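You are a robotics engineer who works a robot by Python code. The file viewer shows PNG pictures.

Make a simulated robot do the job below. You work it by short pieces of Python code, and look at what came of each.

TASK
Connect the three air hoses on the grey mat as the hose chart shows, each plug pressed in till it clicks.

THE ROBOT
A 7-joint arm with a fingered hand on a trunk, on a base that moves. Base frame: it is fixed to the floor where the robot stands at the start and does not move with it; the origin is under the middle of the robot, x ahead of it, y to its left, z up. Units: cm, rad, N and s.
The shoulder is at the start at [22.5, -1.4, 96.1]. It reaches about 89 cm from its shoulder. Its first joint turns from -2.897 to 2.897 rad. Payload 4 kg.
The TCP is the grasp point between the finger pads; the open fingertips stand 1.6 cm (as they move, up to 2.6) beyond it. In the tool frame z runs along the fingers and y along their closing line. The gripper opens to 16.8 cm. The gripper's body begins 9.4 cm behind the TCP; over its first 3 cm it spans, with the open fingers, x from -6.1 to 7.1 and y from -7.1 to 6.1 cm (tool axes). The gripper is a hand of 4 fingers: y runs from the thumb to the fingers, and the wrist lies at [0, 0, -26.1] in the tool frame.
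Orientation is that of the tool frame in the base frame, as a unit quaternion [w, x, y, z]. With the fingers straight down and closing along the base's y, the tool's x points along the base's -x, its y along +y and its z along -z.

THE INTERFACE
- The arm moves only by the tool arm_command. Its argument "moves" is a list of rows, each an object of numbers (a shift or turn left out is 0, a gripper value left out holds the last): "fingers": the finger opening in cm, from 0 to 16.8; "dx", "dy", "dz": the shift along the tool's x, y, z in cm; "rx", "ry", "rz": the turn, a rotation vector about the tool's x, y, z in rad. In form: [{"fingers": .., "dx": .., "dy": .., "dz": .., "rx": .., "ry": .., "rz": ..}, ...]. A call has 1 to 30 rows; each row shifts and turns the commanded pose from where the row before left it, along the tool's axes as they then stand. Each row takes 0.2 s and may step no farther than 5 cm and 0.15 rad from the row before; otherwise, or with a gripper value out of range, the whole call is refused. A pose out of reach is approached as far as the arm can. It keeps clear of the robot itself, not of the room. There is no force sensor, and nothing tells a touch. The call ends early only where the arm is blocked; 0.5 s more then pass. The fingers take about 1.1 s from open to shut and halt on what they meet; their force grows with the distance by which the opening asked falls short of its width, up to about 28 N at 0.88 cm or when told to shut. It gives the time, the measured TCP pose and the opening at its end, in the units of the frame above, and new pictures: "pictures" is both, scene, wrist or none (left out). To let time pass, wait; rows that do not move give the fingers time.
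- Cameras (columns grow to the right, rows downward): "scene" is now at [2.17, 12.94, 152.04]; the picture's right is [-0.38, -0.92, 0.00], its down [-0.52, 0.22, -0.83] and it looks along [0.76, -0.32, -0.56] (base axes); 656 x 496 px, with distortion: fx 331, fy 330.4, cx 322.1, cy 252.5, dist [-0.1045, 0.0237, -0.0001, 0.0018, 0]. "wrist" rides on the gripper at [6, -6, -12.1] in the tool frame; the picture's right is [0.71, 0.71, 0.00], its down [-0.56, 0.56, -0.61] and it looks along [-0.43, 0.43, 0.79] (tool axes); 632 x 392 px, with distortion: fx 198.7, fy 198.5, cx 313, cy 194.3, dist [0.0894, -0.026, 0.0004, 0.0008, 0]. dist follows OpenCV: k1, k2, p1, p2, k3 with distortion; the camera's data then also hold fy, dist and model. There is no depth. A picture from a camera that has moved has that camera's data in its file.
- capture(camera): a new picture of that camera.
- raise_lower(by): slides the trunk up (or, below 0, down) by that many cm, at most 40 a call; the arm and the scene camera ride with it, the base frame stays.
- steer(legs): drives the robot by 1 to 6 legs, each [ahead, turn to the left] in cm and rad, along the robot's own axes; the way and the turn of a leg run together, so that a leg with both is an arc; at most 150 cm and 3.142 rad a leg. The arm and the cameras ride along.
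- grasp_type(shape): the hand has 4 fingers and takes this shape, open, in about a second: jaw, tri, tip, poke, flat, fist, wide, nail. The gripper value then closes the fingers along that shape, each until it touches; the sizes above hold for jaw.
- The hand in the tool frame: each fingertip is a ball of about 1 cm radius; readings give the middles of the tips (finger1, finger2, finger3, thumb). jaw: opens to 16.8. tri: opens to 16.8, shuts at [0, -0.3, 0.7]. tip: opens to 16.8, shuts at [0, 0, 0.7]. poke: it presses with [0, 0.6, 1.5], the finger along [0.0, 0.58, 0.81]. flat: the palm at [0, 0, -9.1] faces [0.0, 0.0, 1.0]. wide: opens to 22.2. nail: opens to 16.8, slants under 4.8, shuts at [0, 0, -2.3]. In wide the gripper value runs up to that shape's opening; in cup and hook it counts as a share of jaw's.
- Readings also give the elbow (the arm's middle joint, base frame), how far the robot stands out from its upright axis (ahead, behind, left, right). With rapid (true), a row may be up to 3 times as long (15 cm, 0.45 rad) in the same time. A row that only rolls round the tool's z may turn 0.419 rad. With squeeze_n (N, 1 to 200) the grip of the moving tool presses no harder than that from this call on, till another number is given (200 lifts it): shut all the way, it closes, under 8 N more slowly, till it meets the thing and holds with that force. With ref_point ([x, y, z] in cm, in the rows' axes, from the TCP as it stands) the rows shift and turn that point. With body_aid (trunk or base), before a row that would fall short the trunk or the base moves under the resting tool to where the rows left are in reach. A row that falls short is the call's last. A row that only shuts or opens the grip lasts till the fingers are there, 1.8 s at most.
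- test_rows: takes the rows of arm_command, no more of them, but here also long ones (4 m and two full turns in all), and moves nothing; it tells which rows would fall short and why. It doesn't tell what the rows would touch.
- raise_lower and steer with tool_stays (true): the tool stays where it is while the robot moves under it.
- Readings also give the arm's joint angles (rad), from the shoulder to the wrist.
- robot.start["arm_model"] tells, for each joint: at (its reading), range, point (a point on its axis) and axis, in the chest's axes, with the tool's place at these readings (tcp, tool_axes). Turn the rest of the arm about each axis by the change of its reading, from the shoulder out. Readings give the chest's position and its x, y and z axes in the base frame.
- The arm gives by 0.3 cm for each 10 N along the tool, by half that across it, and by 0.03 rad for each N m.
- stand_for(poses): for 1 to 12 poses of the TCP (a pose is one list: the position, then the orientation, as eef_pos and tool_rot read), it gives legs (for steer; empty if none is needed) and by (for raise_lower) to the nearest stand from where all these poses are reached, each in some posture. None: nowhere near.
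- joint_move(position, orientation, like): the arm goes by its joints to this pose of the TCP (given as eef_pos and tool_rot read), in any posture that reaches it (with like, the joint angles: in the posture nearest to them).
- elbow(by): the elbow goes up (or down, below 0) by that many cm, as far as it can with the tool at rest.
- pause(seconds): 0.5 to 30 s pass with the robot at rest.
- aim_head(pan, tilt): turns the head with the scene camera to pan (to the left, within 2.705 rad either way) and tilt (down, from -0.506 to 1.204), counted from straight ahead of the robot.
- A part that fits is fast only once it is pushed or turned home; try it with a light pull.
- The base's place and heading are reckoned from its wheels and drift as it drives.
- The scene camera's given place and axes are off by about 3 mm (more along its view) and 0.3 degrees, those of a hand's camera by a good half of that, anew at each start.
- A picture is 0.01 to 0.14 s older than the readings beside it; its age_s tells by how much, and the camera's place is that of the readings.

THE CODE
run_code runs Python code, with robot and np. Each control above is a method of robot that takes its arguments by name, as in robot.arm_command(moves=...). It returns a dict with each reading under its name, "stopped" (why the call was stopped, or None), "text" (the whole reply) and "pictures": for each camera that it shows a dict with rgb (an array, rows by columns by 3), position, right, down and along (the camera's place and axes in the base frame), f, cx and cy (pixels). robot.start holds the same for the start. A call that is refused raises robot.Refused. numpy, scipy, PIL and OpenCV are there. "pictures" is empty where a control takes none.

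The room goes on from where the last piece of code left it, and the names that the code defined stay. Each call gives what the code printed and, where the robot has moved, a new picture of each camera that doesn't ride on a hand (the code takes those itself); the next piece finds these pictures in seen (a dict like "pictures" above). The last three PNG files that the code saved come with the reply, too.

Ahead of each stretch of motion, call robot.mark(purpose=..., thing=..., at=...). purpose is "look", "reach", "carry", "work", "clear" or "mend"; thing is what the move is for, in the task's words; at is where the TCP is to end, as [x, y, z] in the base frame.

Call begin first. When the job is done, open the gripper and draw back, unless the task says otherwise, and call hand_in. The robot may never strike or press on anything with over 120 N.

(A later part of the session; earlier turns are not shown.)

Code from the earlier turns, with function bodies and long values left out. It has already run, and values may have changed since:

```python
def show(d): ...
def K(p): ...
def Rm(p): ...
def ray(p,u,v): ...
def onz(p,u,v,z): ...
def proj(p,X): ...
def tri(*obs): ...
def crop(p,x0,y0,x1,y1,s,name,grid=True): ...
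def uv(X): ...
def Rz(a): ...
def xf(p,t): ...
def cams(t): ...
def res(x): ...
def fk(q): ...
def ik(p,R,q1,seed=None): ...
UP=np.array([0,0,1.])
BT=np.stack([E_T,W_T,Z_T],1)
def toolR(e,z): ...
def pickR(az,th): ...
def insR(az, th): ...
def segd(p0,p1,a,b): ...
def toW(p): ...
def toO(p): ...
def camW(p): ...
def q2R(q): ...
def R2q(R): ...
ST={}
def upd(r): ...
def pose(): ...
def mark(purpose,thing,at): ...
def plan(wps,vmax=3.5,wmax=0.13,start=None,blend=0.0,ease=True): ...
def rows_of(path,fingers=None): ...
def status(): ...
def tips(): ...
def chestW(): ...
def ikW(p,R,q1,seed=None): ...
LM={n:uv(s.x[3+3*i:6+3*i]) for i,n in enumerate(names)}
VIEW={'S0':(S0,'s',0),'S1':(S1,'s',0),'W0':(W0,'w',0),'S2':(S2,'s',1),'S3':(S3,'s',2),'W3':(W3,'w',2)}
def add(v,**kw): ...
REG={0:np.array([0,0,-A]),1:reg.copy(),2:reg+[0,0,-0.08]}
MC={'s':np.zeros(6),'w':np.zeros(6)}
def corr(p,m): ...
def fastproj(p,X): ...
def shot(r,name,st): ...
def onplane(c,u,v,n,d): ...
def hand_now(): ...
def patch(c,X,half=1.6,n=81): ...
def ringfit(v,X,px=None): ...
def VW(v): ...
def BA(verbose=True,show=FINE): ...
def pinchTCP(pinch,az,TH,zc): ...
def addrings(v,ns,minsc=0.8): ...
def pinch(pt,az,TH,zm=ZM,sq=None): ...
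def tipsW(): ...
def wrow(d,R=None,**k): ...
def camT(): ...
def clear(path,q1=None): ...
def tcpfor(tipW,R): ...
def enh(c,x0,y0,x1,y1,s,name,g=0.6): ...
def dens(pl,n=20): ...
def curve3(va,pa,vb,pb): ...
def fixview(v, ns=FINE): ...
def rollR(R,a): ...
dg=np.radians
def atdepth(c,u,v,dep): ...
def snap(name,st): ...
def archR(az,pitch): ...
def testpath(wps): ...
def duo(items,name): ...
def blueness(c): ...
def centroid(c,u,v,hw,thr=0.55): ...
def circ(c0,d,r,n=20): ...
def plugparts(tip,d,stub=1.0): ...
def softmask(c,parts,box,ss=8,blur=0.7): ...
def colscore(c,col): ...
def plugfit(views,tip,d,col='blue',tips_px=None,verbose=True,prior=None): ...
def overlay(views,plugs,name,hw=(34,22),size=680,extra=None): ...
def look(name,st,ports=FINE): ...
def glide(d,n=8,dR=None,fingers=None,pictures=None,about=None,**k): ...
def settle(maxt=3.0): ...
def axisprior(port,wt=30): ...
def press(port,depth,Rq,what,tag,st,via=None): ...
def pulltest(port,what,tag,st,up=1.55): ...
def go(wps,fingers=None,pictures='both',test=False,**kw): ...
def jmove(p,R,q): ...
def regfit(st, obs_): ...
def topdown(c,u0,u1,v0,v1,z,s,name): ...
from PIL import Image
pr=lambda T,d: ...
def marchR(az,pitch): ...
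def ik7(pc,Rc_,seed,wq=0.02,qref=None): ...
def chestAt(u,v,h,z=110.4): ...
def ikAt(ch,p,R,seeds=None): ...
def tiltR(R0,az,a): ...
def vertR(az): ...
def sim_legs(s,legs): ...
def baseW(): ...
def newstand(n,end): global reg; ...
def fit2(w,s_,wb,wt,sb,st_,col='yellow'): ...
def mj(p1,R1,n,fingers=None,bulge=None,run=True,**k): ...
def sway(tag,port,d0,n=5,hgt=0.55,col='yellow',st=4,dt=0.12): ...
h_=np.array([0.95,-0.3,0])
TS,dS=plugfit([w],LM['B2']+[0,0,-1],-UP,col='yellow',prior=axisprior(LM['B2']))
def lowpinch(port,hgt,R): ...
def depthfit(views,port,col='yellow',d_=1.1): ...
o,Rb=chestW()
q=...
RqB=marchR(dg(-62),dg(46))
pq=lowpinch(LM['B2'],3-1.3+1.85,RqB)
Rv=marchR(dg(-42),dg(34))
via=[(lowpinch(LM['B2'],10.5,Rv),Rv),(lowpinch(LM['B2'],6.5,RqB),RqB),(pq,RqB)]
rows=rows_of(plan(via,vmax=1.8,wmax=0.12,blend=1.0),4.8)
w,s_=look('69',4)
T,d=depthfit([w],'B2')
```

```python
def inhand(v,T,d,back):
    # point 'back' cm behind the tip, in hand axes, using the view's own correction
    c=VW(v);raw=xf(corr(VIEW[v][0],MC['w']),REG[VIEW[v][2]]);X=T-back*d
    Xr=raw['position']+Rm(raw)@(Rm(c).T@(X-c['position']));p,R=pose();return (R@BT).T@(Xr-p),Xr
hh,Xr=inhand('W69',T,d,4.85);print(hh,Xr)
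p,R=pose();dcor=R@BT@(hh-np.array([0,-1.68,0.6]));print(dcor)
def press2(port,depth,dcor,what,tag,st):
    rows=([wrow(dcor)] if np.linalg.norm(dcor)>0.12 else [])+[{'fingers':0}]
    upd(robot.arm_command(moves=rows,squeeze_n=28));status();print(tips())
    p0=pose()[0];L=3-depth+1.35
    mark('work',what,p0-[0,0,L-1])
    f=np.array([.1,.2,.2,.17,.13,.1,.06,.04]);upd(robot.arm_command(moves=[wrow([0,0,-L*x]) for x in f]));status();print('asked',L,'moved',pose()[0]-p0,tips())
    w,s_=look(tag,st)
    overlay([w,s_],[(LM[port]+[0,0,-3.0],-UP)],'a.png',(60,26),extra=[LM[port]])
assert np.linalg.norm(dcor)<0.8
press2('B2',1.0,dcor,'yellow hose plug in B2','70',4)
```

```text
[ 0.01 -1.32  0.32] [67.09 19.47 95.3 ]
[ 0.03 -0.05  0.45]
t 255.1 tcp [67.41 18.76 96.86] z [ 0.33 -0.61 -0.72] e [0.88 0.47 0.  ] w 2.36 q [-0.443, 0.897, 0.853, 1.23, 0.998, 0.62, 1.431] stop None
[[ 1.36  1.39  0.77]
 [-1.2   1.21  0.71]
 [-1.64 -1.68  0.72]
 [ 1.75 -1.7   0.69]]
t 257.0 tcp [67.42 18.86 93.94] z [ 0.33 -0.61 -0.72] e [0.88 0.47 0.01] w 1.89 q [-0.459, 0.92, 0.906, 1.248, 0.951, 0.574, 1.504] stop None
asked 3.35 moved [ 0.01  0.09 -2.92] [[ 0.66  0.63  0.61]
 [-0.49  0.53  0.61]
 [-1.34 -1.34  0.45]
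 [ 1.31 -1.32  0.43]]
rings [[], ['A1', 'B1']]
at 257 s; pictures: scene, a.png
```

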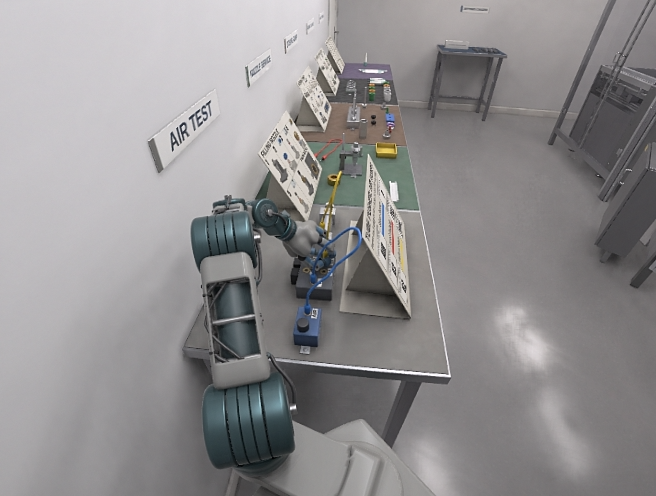

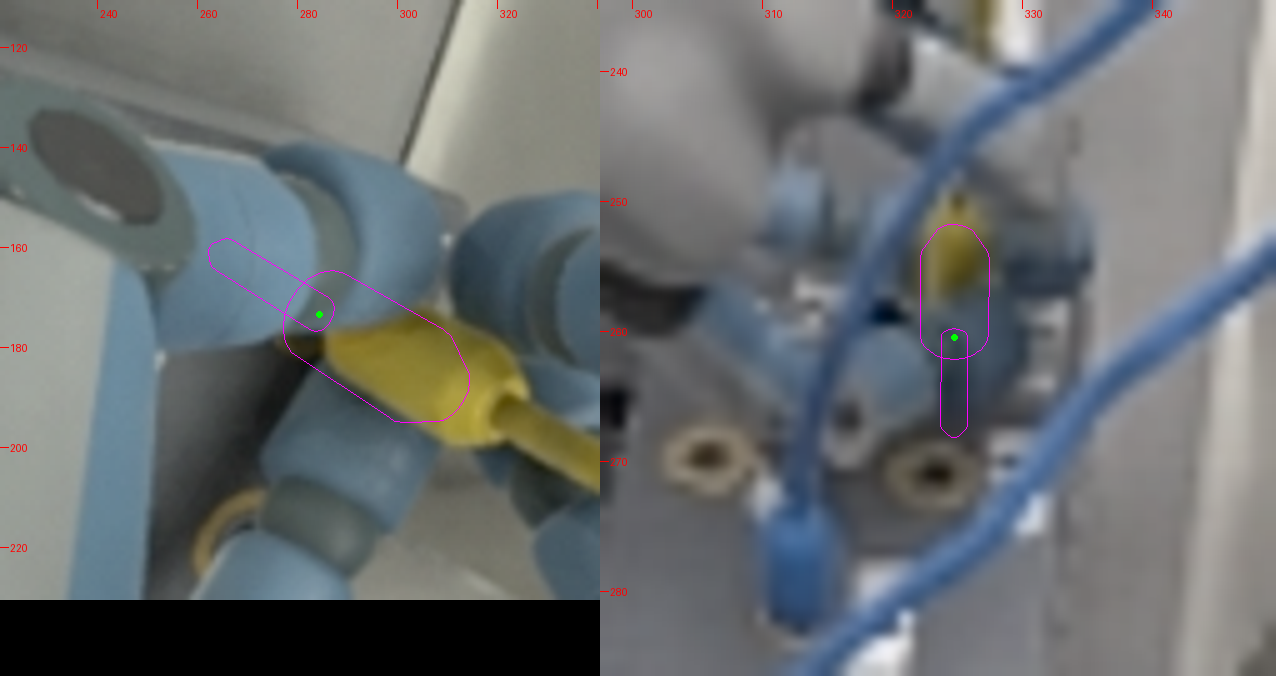

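```python
w,s_=VW('W70'),VW('S70')
enh(w,250,130,380,240,8,'b.png',0.8)
T,d=depthfit([w],'B2',d_=2.0);overlay([w,s_],[(T,d)],'a.png',(60,20),extra=[LM['B2']])
print(inhand('W70',T,d,4.85),tipsW())
```

```text
tip [66.78 19.43 89.63] dir [-0.05 -0.01 -1.  ] lean 3.1
B2 [-0.09 -0.02 -1.74]
(array([-0.04, -0.14, -0.87]), array([67.04, 19.46, 94.47])) [[68.41 18.39 93.94]
 [67.37 17.92 93.86]
 [65.94 18.8  92.68]
 [68.27 20.06 92.73]]
at 257 s; pictures: b.png, a.png
```

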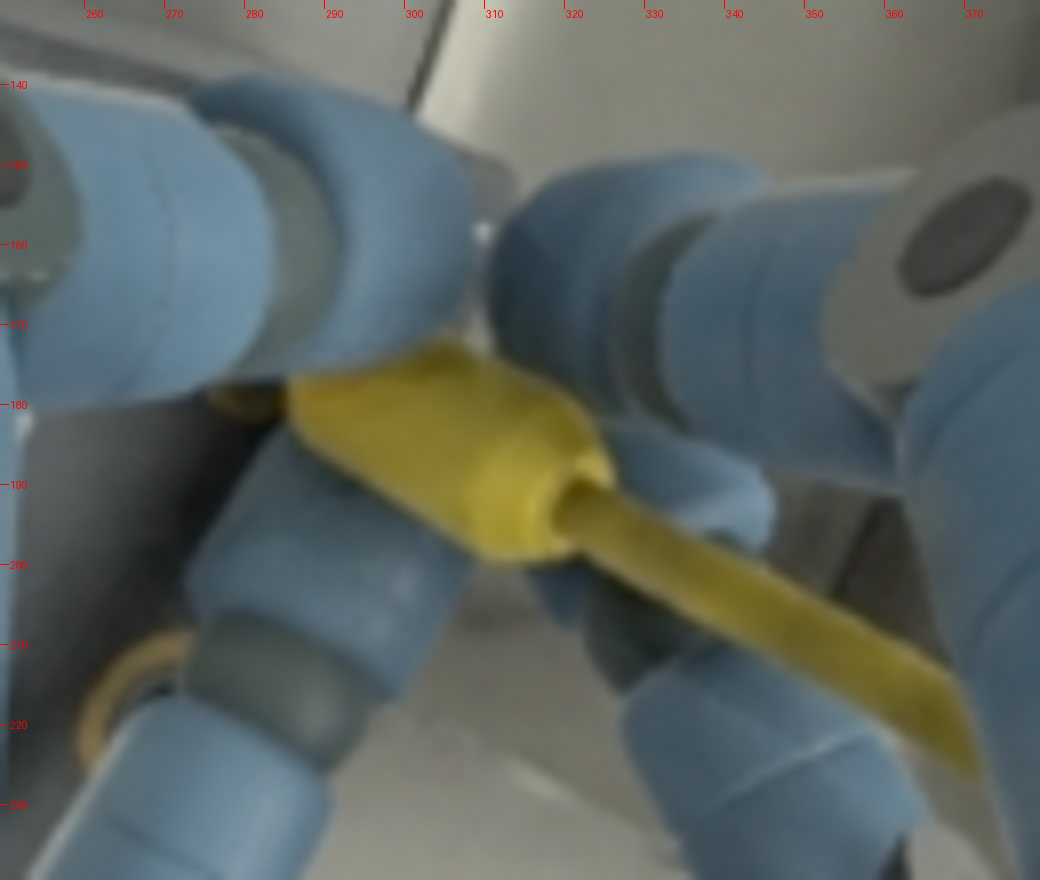

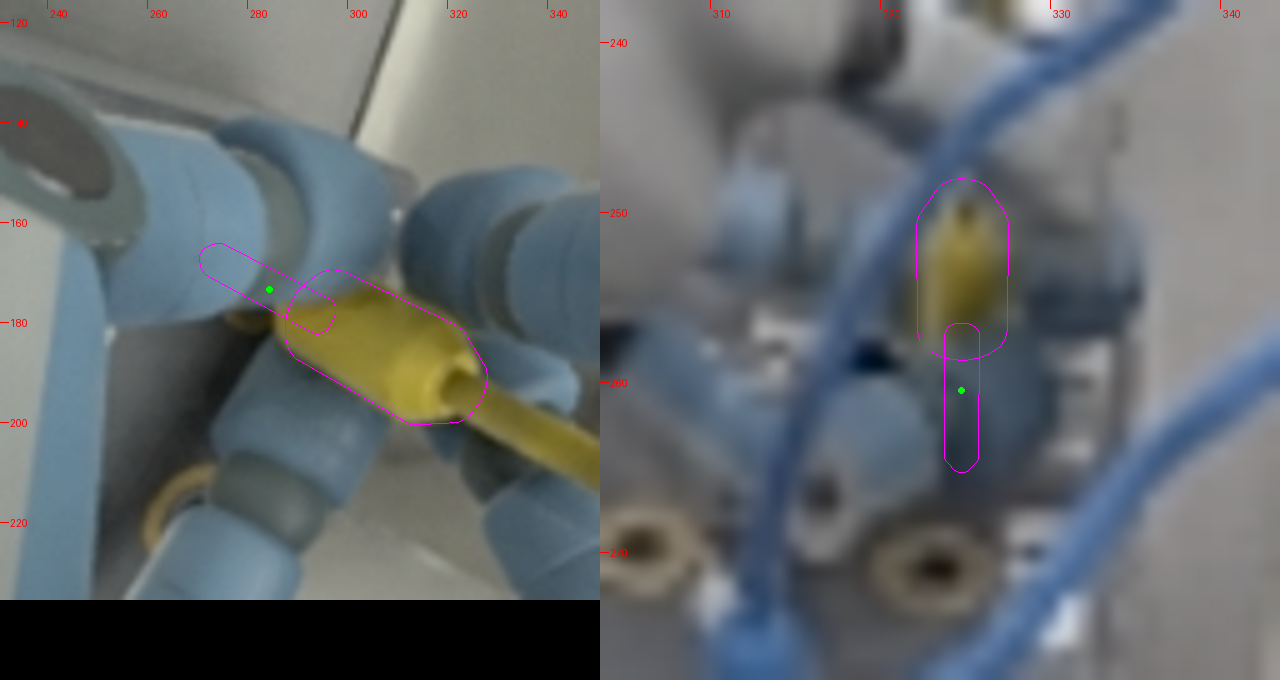

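```python
def shoulder(X,depth,R,gap=0.8):
    sg=-np.sign((R@BT)[2,1]);return np.array([X[0],X[1],91.38+6-depth+gap])-R@BT@np.array([0,1.2*sg,0.65])
p0,R=pose();ps=shoulder([67.03,19.46],1.78,R);print(ps,p0)
mark('mend','yellow hose plug in B2',ps)
dd=ps-p0-[0,0,-0.4]   # the commanded pose is about 0.4 below the measured one
rows=[wrow([0,0,0.4]),{'fingers':4.6}]+[wrow((ps-p0)*x) for x in(.15,.3,.3,.18,.07)]
upd(robot.arm_command(moves=rows));status();print(pose()[0]-ps)
w,s_=look('71',4)
T,d=depthfit([w],'B2',d_=1.8);overlay([w,s_],[(T,d)],'a.png',(60,20),extra=[LM['B2']])
print(inhand('W71',T,d,6.8))
```

```text
[67.21 19.09 97.7 ] [67.42 18.86 93.94]
t 259.5 tcp [67.23 18.97 97.66] z [ 0.33 -0.61 -0.72] e [0.88 0.47 0.01] w 4.6 q [-0.438, 0.885, 0.833, 1.237, 1.012, 0.63, 1.421] stop None
[ 0.01 -0.12 -0.04]
rings [[], ['A1', 'B1']]
tip [66.82 19.52 90.79] dir [-0.01  0.13 -0.99] lean 7.6
B2 [-0.05  0.07 -0.57]
(array([-0.46,  0.02,  0.19]), array([66.9 , 18.63, 97.54]))
at 260 s; pictures: scene, a.png
```

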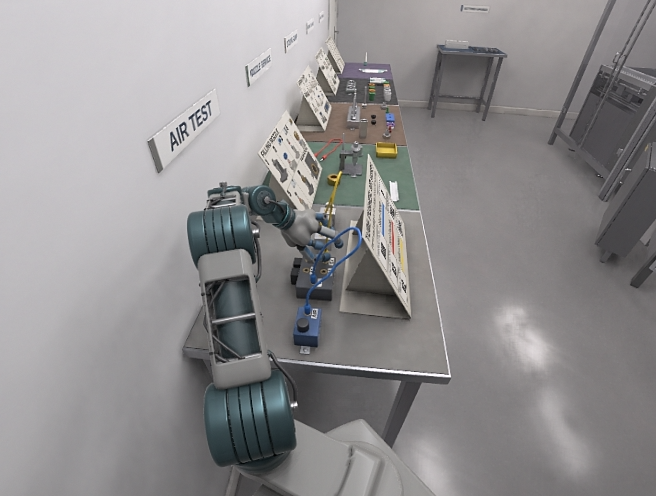

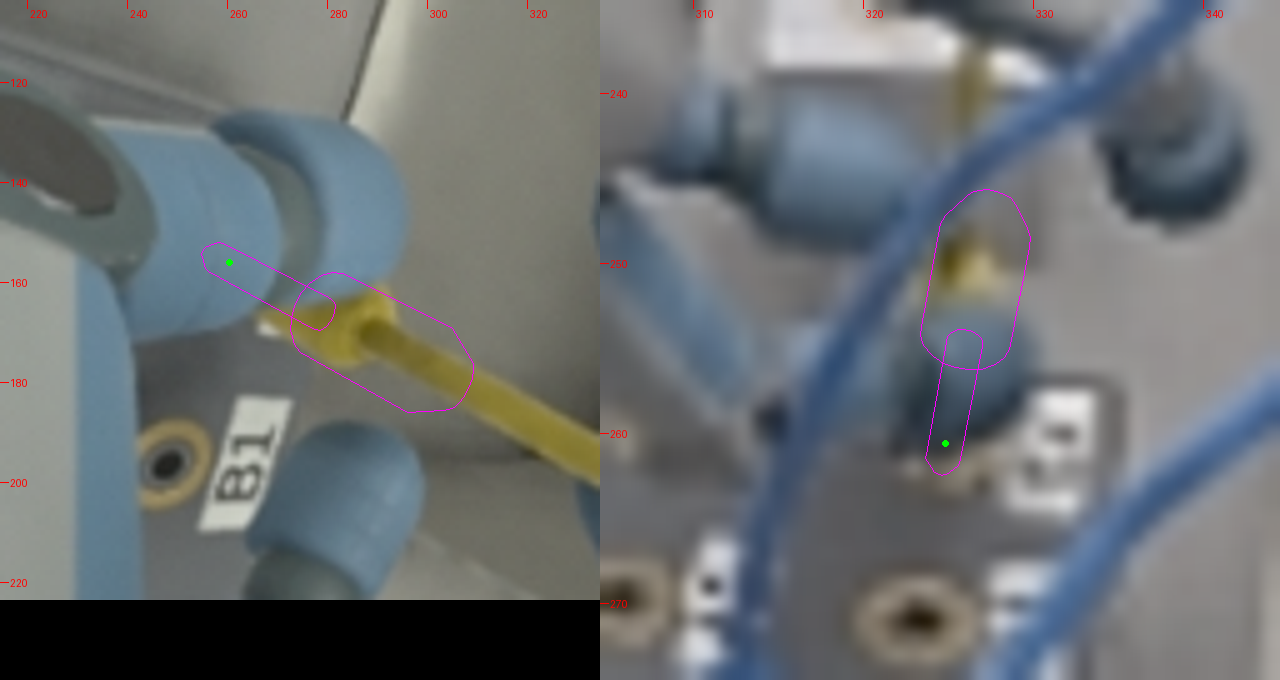

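```python
print(tri((w,288,169.7),(s_,325.4,250)))
for dep in(1.4,1.8,2.2): X=LM['B2']+[0,0,6-dep];print(dep,fastproj(w,X),fastproj(s_,X))
```

```text
(array([67.11, 19.36, 95.23]), [0.04, 0.04])
1.4 [[292.54 175.84]] [[324.89 248.71]]
1.8 [[289.35 173.86]] [[324.89 249.77]]
2.2 [[286.25 171.94]] [[324.88 250.83]]
at 260 s; pictures: none, as the robot has not moved
```

```python
upd(robot.arm_command(moves=[{'fingers':0},{}],squeeze_n=28));status();print(tips(),tipsW())
w,s_=look('72',4)
enh(w,250,130,380,240,6,'b.png',0.8)
p0=pose()[0];L=2.6
mark('work','yellow hose plug in B2',p0-[0,0,1.7])
f=np.array([.1,.2,.2,.17,.13,.1,.06,.04]);upd(robot.arm_command(moves=[wrow([0,0,-L*x]) for x in f]));status();print('asked',L,'moved',pose()[0]-p0,tips(),tipsW())
w,s_=look('73',4)
overlay([w,s_],[(LM['B2']+[0,0,-3.0],-UP)],'a.png',(60,20),extra=[LM['B2']])
```

```text
t 261.6 tcp [67.18 18.95 97.66] z [ 0.33 -0.61 -0.72] e [0.88 0.47 0.01] w 0.36 q [-0.438, 0.883, 0.834, 1.237, 1.012, 0.63, 1.421] stop None
[[ 0.91  0.92  0.85]
 [-0.52  0.54  0.87]
 [-1.1  -1.12  0.78]
 [ 1.14 -1.17  0.85]] [[68.57 18.28 97.69]
 [67.2  17.83 97.4 ]
 [66.09 18.67 96.31]
 [68.07 19.72 96.25]]
rings [['A2'], ['A1', 'B1']]
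t 263.5 tcp [67.2  19.   96.11] z [ 0.34 -0.61 -0.72] e [0.88 0.47 0.01] w 0.12 q [-0.454, 0.902, 0.866, 1.251, 0.983, 0.595, 1.473] stop None
asked 2.6 moved [ 0.02  0.05 -1.55] [[ 0.74  0.76  0.97]
 [-0.38  0.38  0.86]
 [-0.9  -0.74  0.62]
 [ 0.69 -0.7   0.52]] [[68.43 18.27 95.96]
 [67.28 18.06 95.75]
 [66.37 18.67 95.14]
 [67.75 19.46 95.26]]
rings [['A2'], ['A1', 'B1']]
at 264 s; pictures: scene, b.png, a.png
```

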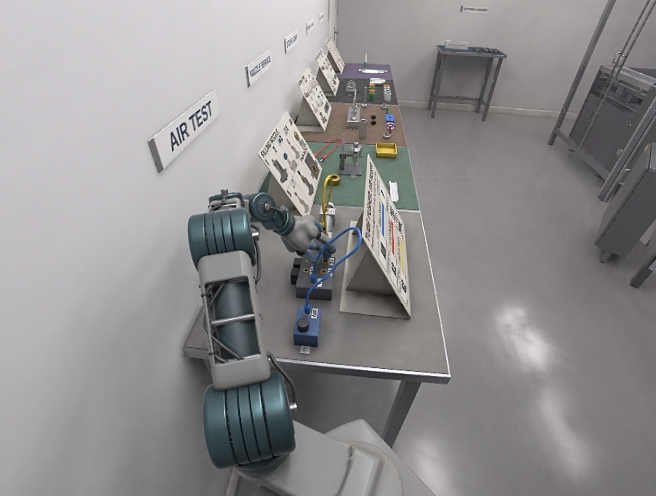

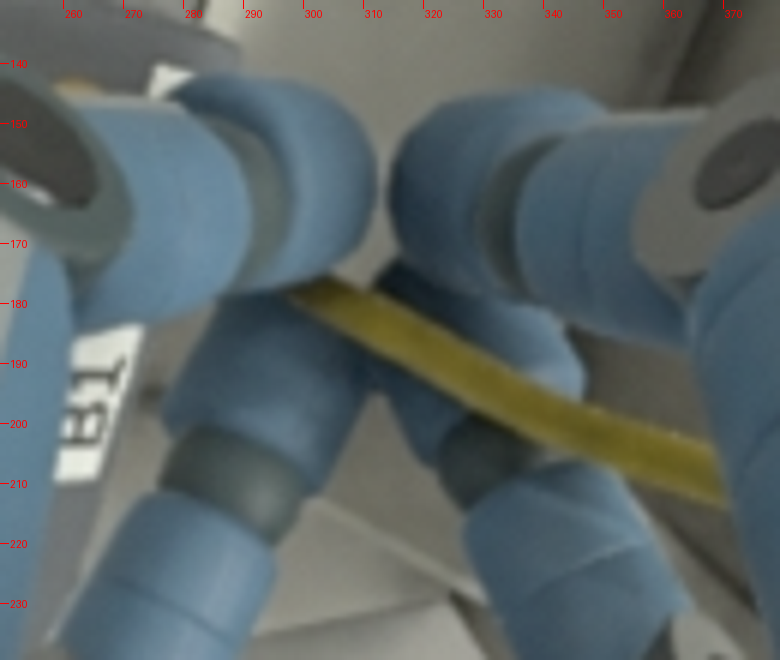

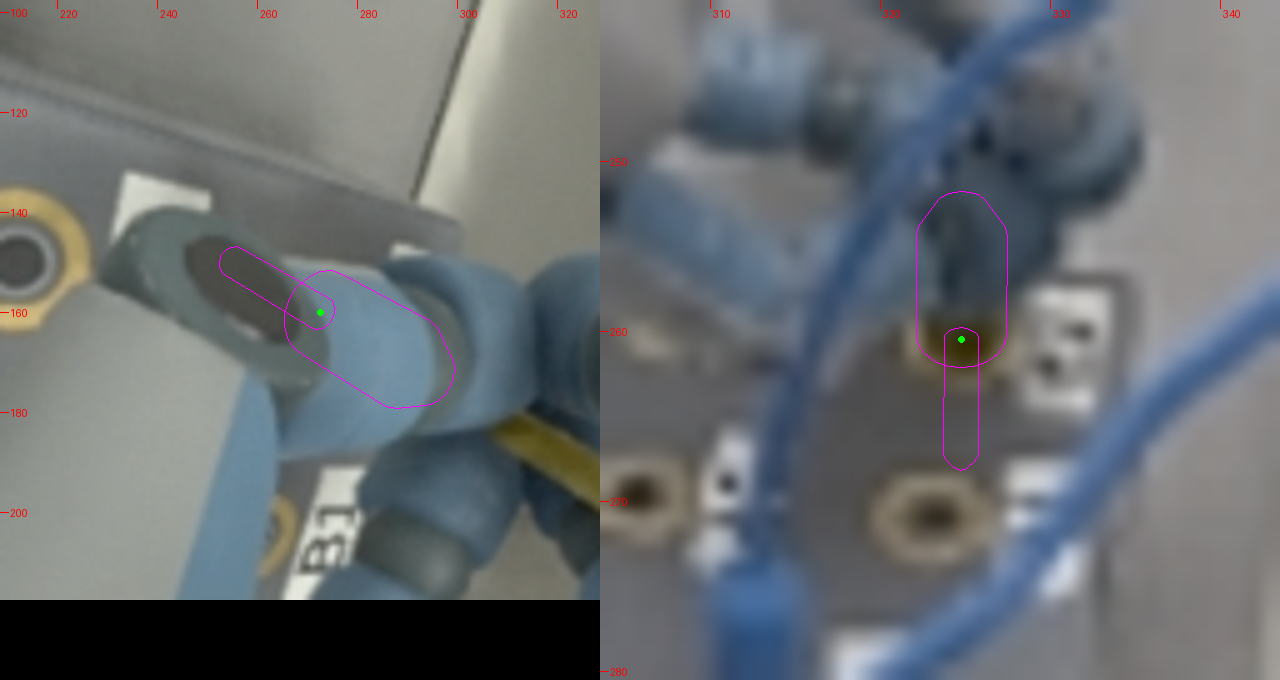

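```python
pulltest('B2','yellow hose plug in B2','74',4,up=1.6);print(tips(),tipsW())
w,s_=VW('W74'),VW('S74')
overlay([w,s_],[(LM['B2']+[0,0,-3.0],-UP)],'a.png',(60,20),extra=[LM['B2']])
enh(s_,305,240,345,280,18,'b.png',0.6)
```

```text
t 264.4 tcp [67.26 19.21 96.35] z [ 0.33 -0.61 -0.72] e [0.88 0.48 0.  ] w 0.11 q [-0.452, 0.902, 0.857, 1.229, 0.998, 0.623, 1.433] stop None
asked 1.6 moved [0.06 0.21 0.24]
rings [['A2'], ['A1', 'B1']]
[[ 0.74  0.76  0.97]
 [-0.38  0.38  0.86]
 [-0.9  -0.74  0.62]
 [ 0.69 -0.7   0.52]] [[68.49 18.49 96.17]
 [67.34 18.27 95.99]
 [66.42 18.88 95.39]
 [67.79 19.67 95.49]]
at 264 s; pictures: scene, a.png, b.png
```

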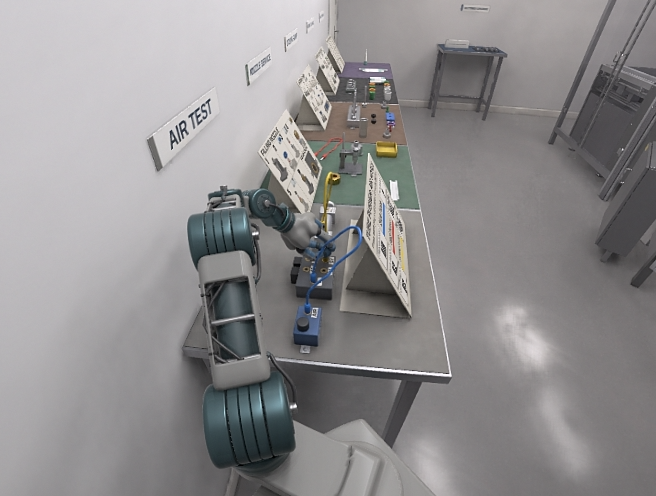

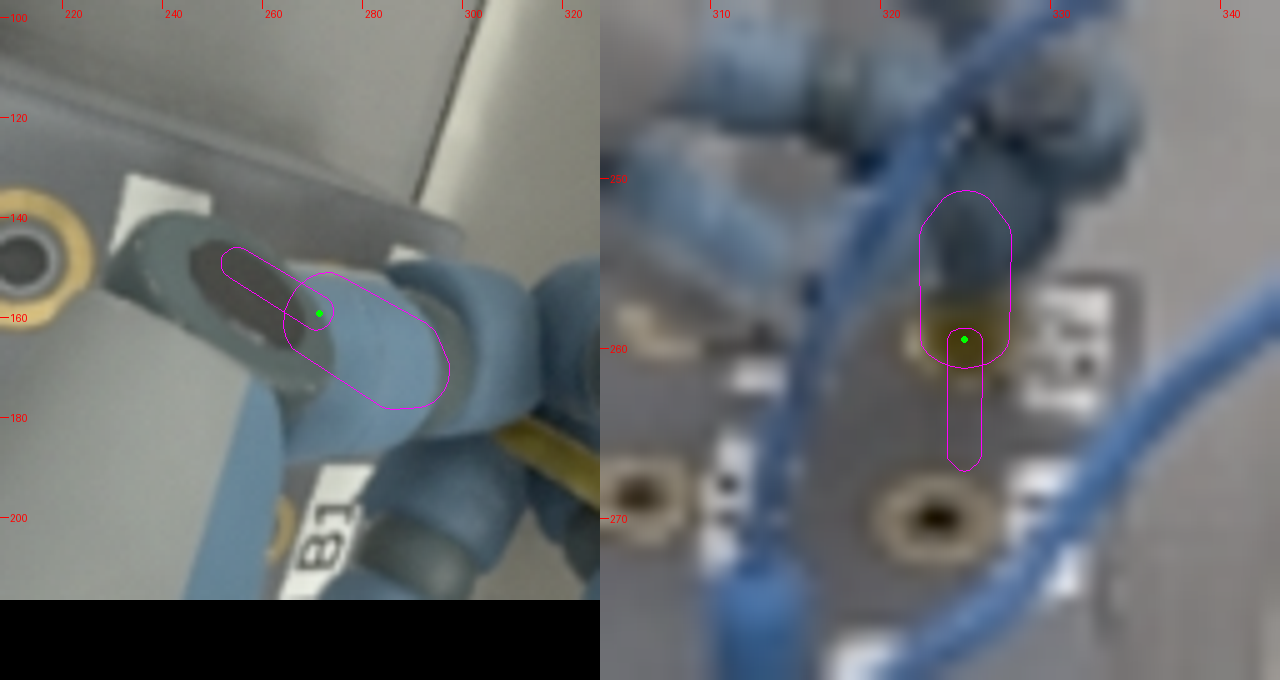

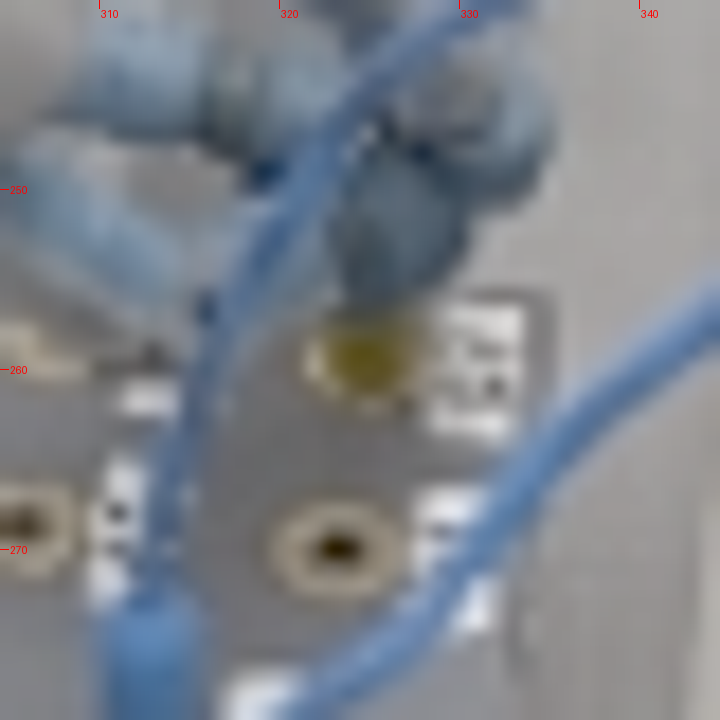

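```python
p0,R=pose()
RqP=marchR(dg(-42),dg(46));hP=np.array([np.cos(dg(-42)),np.sin(dg(-42)),0]);hB=np.array([np.cos(dg(-55)),np.sin(dg(-55)),0])
psP=shoulder(LM['PUSH']+[0.12,0,0],0.95,RqP);print(psP)
Rv=marchR(dg(-50),dg(46))
wps=[(p0-5.5*hB+[0,0,2.5],Rv),(psP-6*hP+[0,0,1.5],RqP)]
q=np.array(ST['joint angles']);o,Rb=chestW()
for p,R_ in wps+[(psP,RqP),(psP-[0,0,3.5],RqP)]:
    q,e,m=ik7(Rb.T@(p-o),Rb.T@R_,q);print(p,q.round(2),round(e,2),round(m,2),(fk(q)[2]@Rb.T+o)[[1,3,4,5]].round(0).tolist())
mark('clear','yellow hose plug in B2',wps[0][0])
rows=[wrow([0,0,-0.3]),{'fingers':4.8}]+rows_of(plan(wps,vmax=2.4,blend=1.0),4.8)
tx=robot.test_rows(moves=rows)['text'];print(tx[:100]);assert tx.startswith('every')
upd(robot.arm_command(moves=rows));status()
w,s_=look('75',4)
Image.fromarray(w['rgb']).resize((1264,784),Image.LANCZOS).save('b.png')
enh(s_,230,140,400,320,6,'c.png',0.9)
overlay([s_,s_],[(LM['B2']+[0,0,-3.0],-UP)],'a.png',(20,20),extra=[LM['B2']])
```

```text
[79.39 21.6  98.53]
[64.11 23.72 98.85] [-0.64  1.03  0.69  1.43  0.89  0.54  1.41] 0.0 0.58 [[10.0, 25.0, 102.0], [28.0, 33.0, 128.0], [46.0, 41.0, 120.0], [52.0, 38.0, 118.0]]
[ 74.93  25.62 100.03] [-0.32  0.72  0.85  1.08  0.88  0.61  1.19] 0.0 0.59 [[15.0, 24.0, 102.0], [36.0, 33.0, 125.0], [55.0, 41.0, 120.0], [61.0, 38.0, 119.0]]
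[79.39 21.6  98.53] [-0.18  0.65  0.94  0.96  0.83  0.6   1.14] 0.0 0.63 [[18.0, 23.0, 102.0], [40.0, 30.0, 123.0], [60.0, 37.0, 119.0], [66.0, 34.0, 117.0]]
[79.39 21.6  95.03] [-0.2   0.69  0.99  1.    0.78  0.54  1.21] 0.0 0.68 [[17.0, 23.0, 102.0], [40.0, 31.0, 121.0], [60.0, 37.0, 116.0], [66.0, 34.0, 114.0]]
every row is in reach
fingertips at the last pose, as now bent (base frame): [[66.7, -18.8, 100.0], 
t 267.6 tcp [ 74.85  25.27 100.16] z [ 0.52 -0.47 -0.71] e [ 0.68  0.74 -0.  ] w 4.81 q [-0.326, 0.723, 0.86, 1.072, 0.89, 0.604, 1.185] stop None
rings [['PULL'], ['A1', 'B1']]
at 268 s; pictures: scene, b.png, c.png, a.png
```

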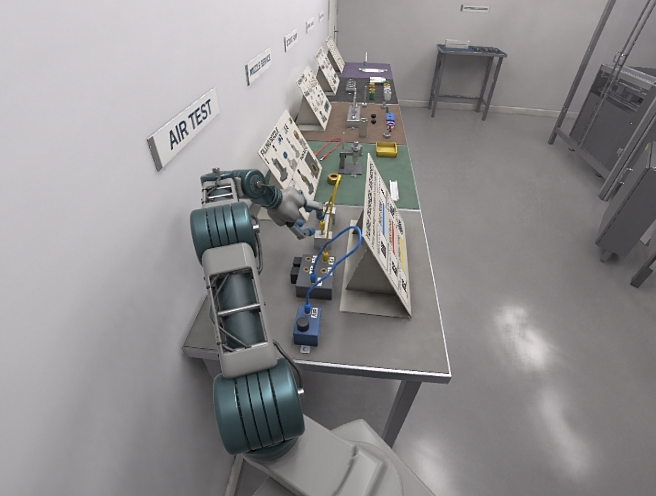

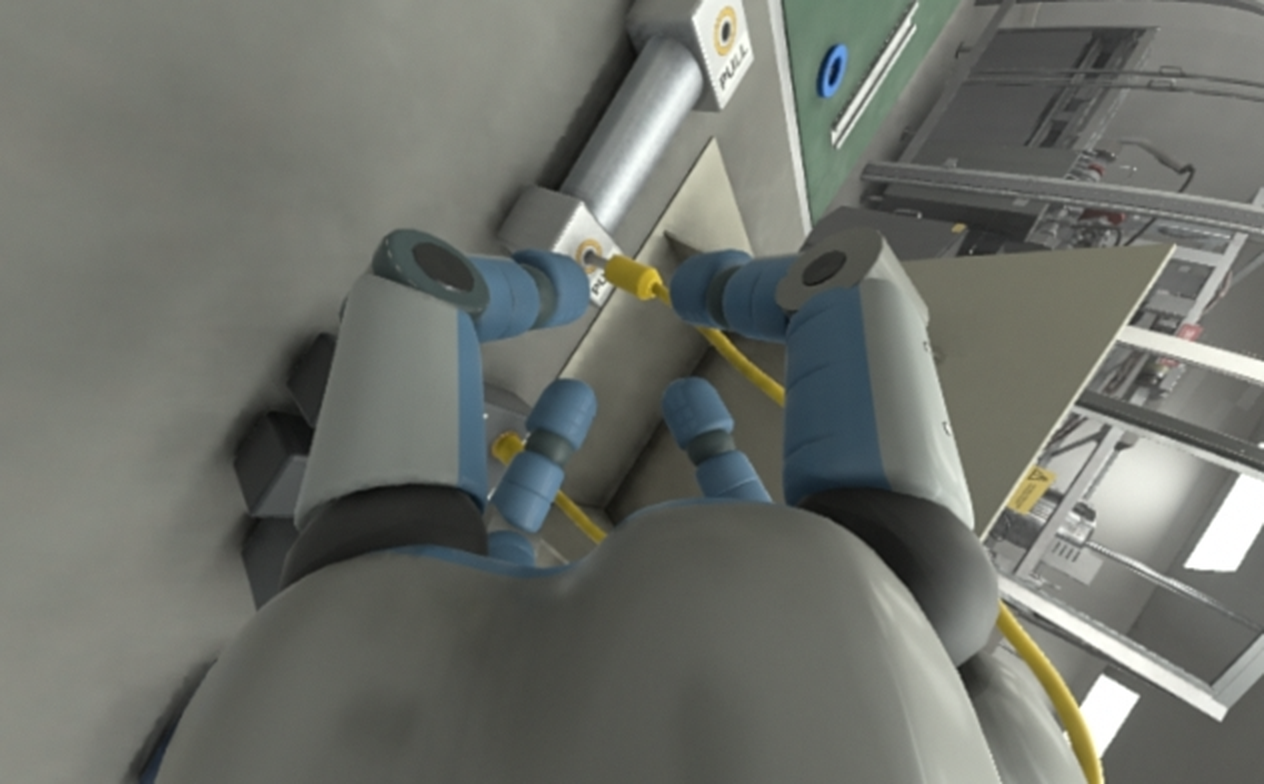

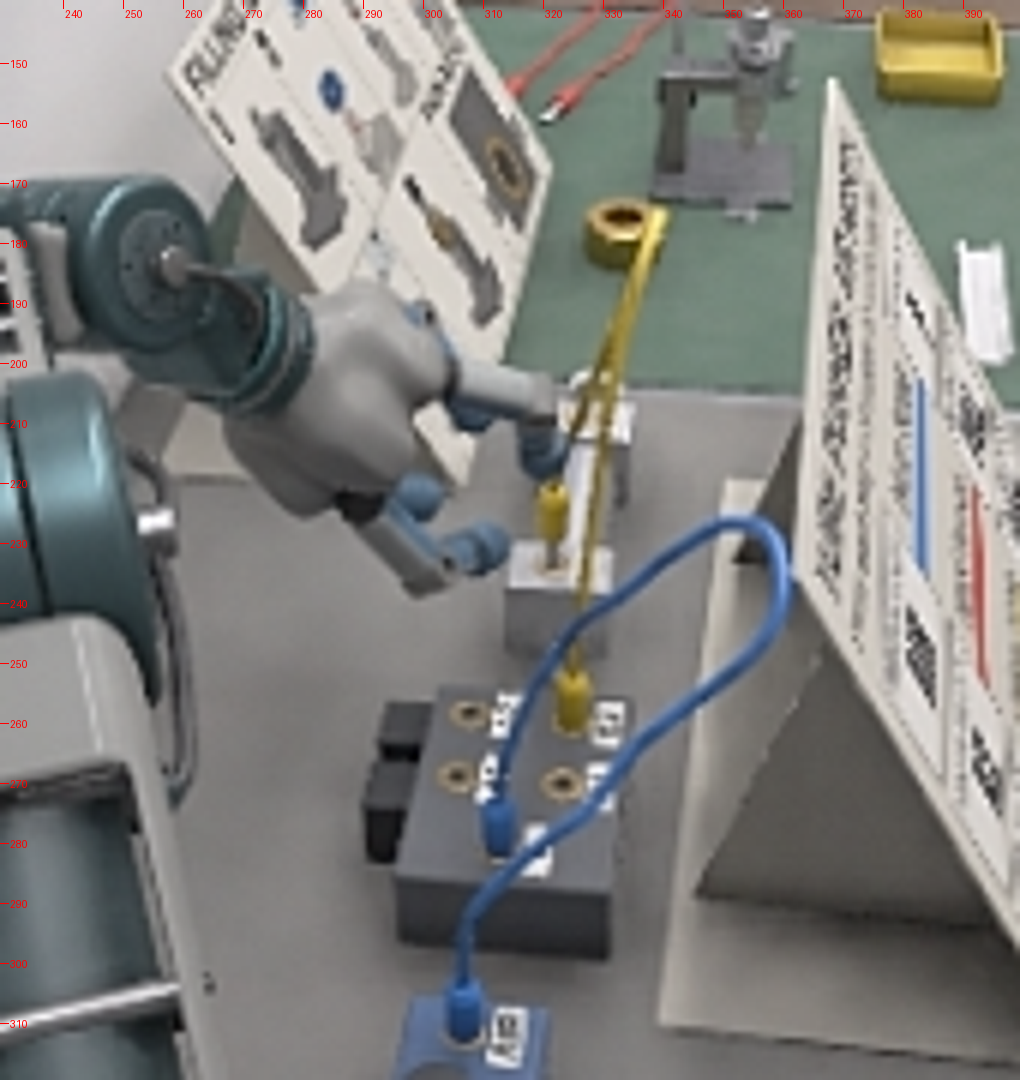

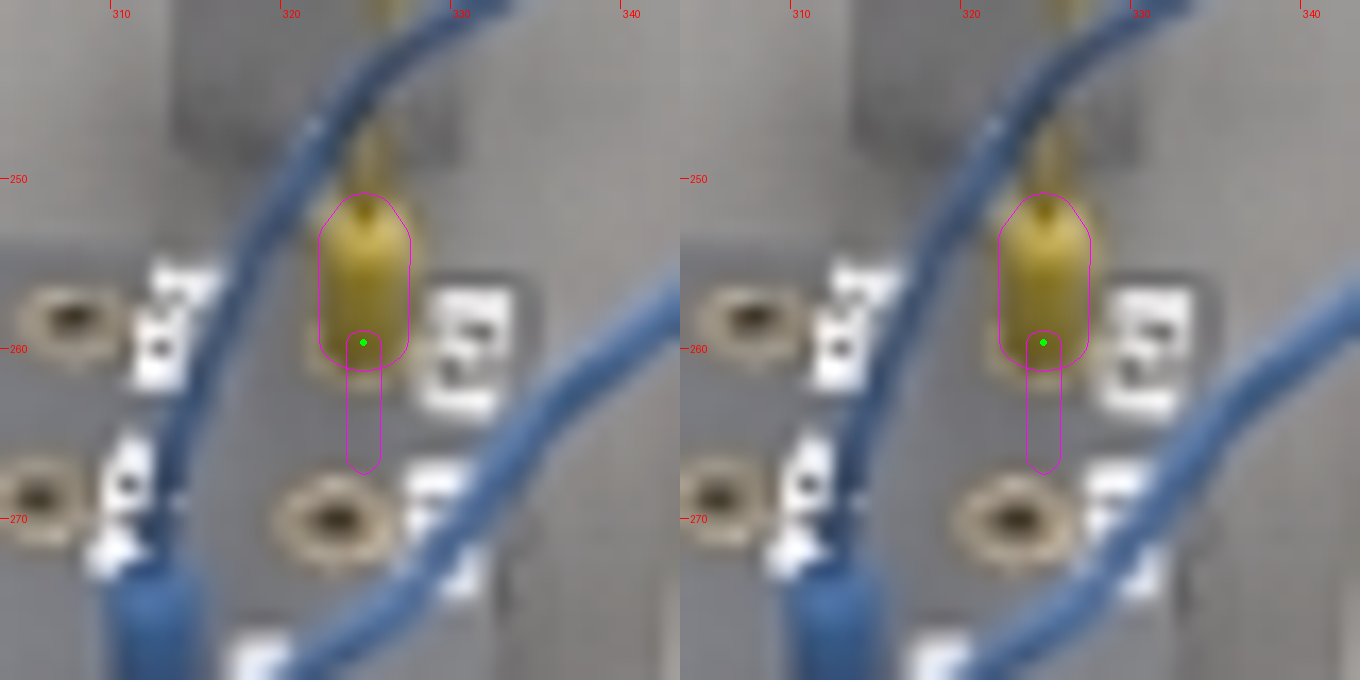

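```python
q_,sc=ringfit('W75',LM['PUSH']);print(q_,sc,fastproj(w,LM['PUSH']))
T,d=plugfit([w,s_],LM['PUSH']+[0,0,-0.95],-UP,col='yellow',prior=axisprior(LM['PUSH']))
overlay([w,s_],[(T,d)],'a.png',(40,20),extra=[LM['PUSH']]);print(T-LM['PUSH'])
hh,Xr=inhand('W75',T,d,6.8);print(hh,Xr,T-6.8*d)
```

```text
(np.float64(294.4378767468944), np.float64(127.5942815191753)) 0.5879882163161517 [[293.52 129.64]]
tip [79.04 21.93 90.48] dir [-0.    0.04 -1.  ] lean 2.6
[ 0.08  0.05 -0.91]
[0.21 1.95 5.97] [79.1  21.66 97.27] [79.06 21.62 97.27]
at 268 s; pictures: a.png
```

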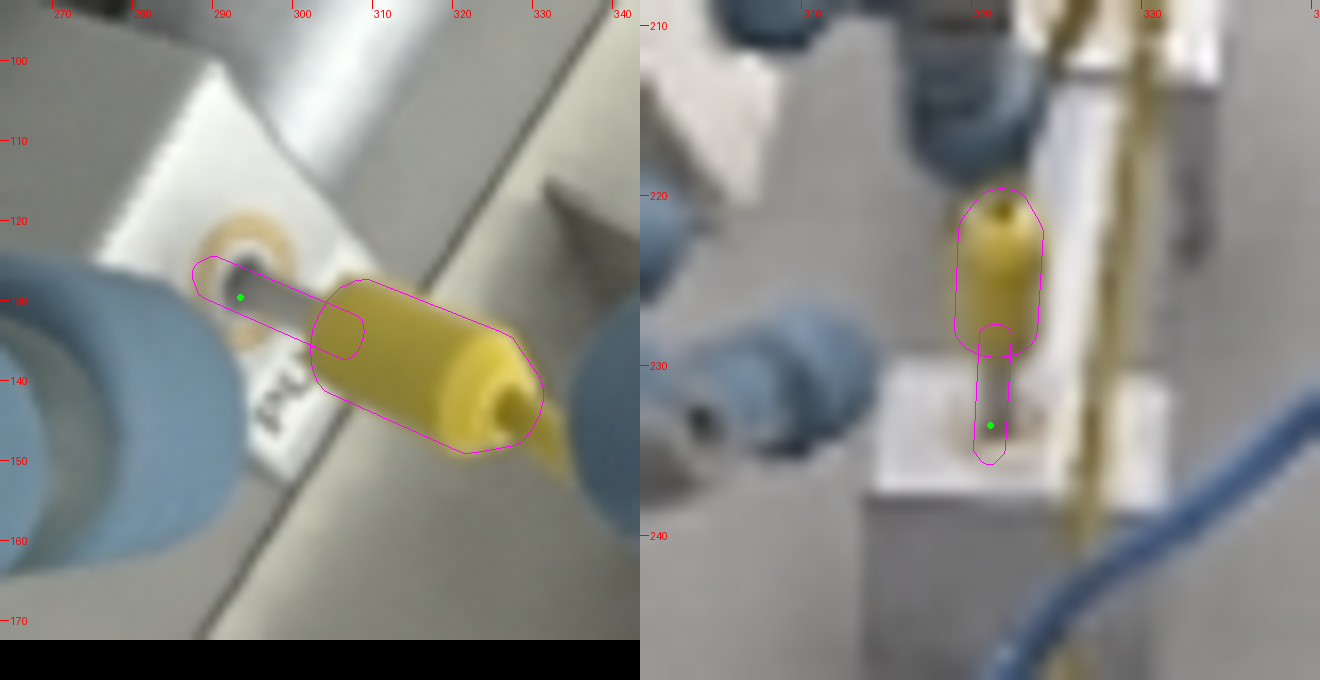

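```python
psP=shoulder([79.1,21.82],0.92,RqP,gap=0.75)
mark('reach','yellow hose plug in PUSH',psP)
p0,R=pose();P=plan([(psP+[0,0,0.3]-1.5*hP,RqP),(psP,RqP)],vmax=1.5,blend=0.8)
rows=rows_of(P,7.0);rows[-1]['fingers']=5.0;print(len(rows))
upd(robot.arm_command(moves=rows));status();print(pose()[0]-psP)
w,s_=look('76',4)
enh(w,240,120,400,240,6,'b.png',0.8)
overlay([w,s_],[(T,d)],'a.png',(60,20),extra=[LM['PUSH']])
```

```text
6
t 269.2 tcp [79.48 21.73 98.54] z [ 0.52 -0.47 -0.72] e [0.67 0.74 0.  ] w 5.29 q [-0.176, 0.648, 0.948, 0.962, 0.831, 0.6, 1.15] stop None
[0.07 0.18 0.03]
rings [['PULL'], ['A1', 'B1']]
at 269 s; pictures: scene, b.png, a.png
```

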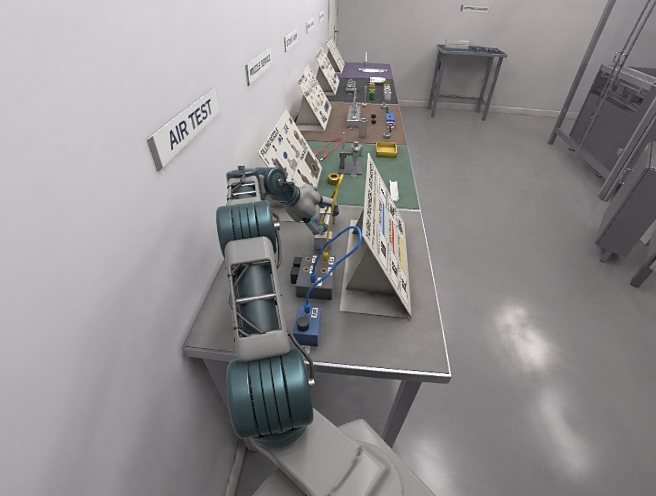

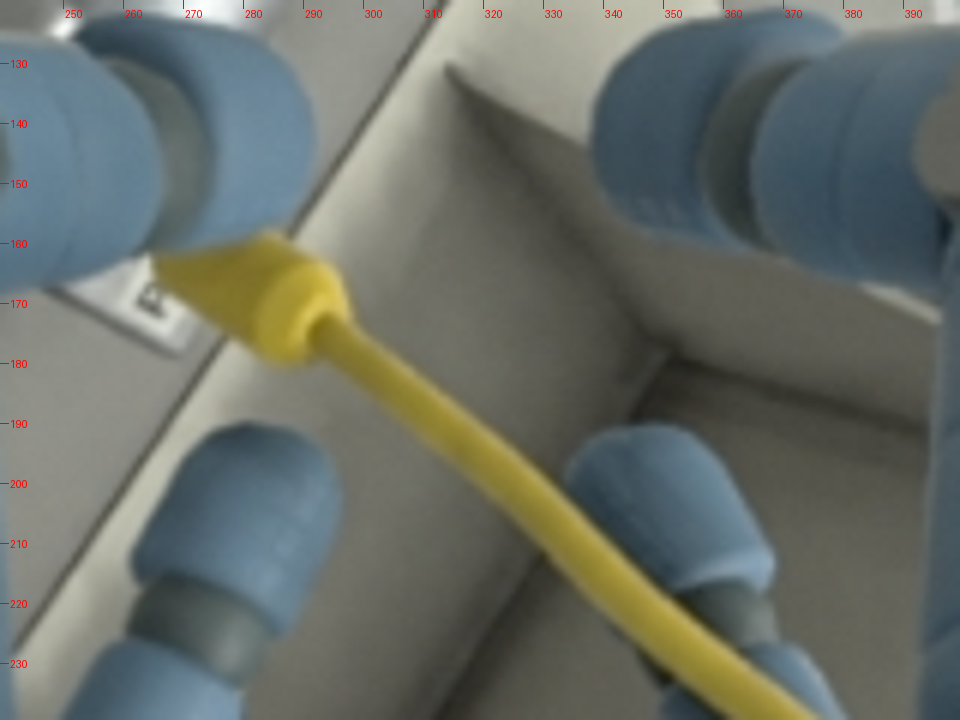

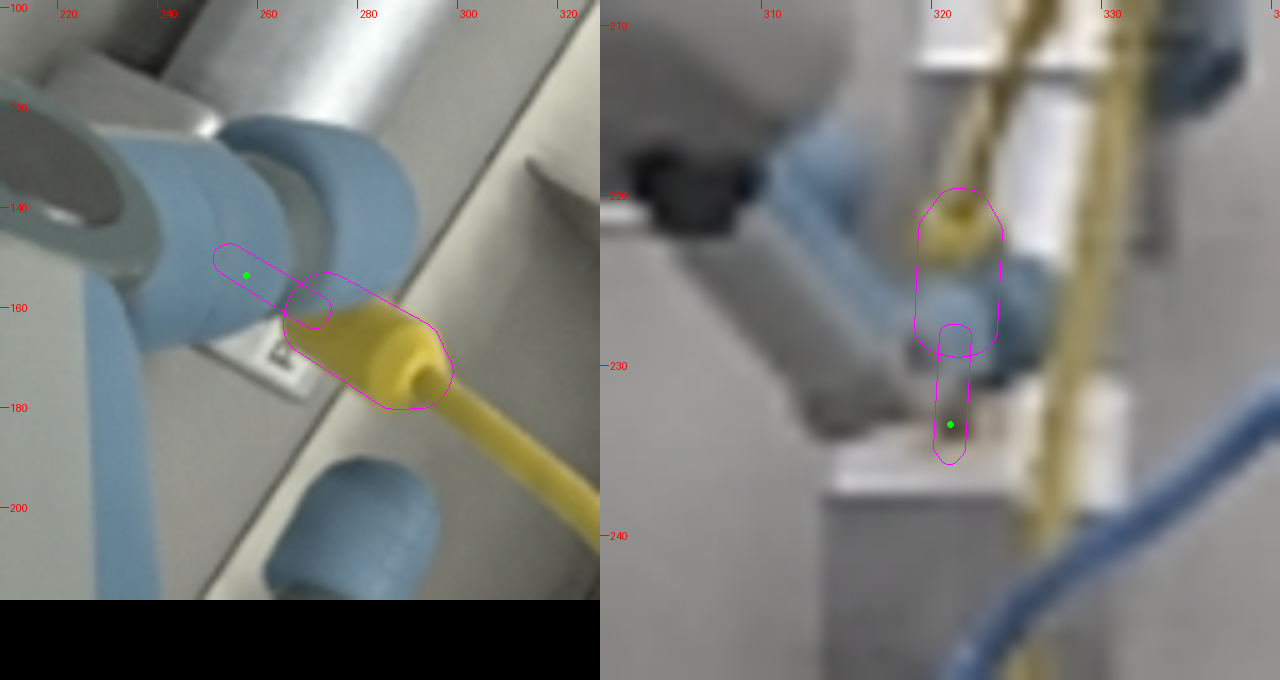

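```python
upd(robot.arm_command(moves=[{'fingers':0},{}],squeeze_n=28));status();print(tips(),tipsW())
w,s_=look('77',4)
overlay([w,s_],[(T,d)],'b.png',(60,20),extra=[LM['PUSH']])
tw=tipsW();mid=(tw[2]+tw[3])/2;print(mid)
assert np.linalg.norm(mid[:2]-[79.1,21.85])<0.5
p0=pose()[0];L=mid[2]-95.2+1.35
mark('work','yellow hose plug in PUSH',p0-[0,0,L-1])
f=np.array([.08,.17,.19,.18,.15,.11,.07,.05]);upd(robot.arm_command(moves=[wrow([0,0,-L*x]) for x in f]));status();print('asked',L,'moved',pose()[0]-p0,tips(),tipsW())
w,s_=look('78',4)
overlay([w,s_],[(LM['PUSH']+[0,0,-3.0],-UP)],'a.png',(60,20),extra=[LM['PUSH']])
```

```text
t 271.7 tcp [79.45 21.72 98.55] z [ 0.52 -0.47 -0.72] e [0.67 0.74 0.  ] w 0.01 q [-0.178, 0.651, 0.946, 0.965, 0.827, 0.6, 1.15] stop None
[[ 0.74  0.76  0.82]
 [-0.78  0.77  0.91]
 [-1.03 -1.15  0.82]
 [ 1.06 -1.06  0.79]] [[80.77 21.53 98.49]
 [79.81 20.35 98.43]
 [78.57 21.13 97.16]
 [80.   22.66 97.25]]
rings [['PULL'], ['A1', 'A2', 'B1']]
[79.29 21.89 97.2 ]
t 273.6 tcp [79.36 21.89 96.3 ] z [ 0.53 -0.47 -0.71] e [0.67 0.74 0.01] w 0.05 q [-0.204, 0.684, 0.981, 0.997, 0.792, 0.541, 1.213] stop None
asked 3.354190362689414 moved [-0.09  0.17 -2.25] [[ 0.54  0.53  0.81]
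 [-0.68  0.68  0.93]
 [-0.85 -0.86  0.66]
 [ 0.86 -0.77  0.7 ]] [[80.43 21.67 96.11]
 [79.76 20.63 96.11]
 [78.7  21.37 95.21]
 [79.91 22.57 95.27]]
rings [['PULL'], ['A1', 'B1']]
at 274 s; pictures: scene, b.png, a.png
```

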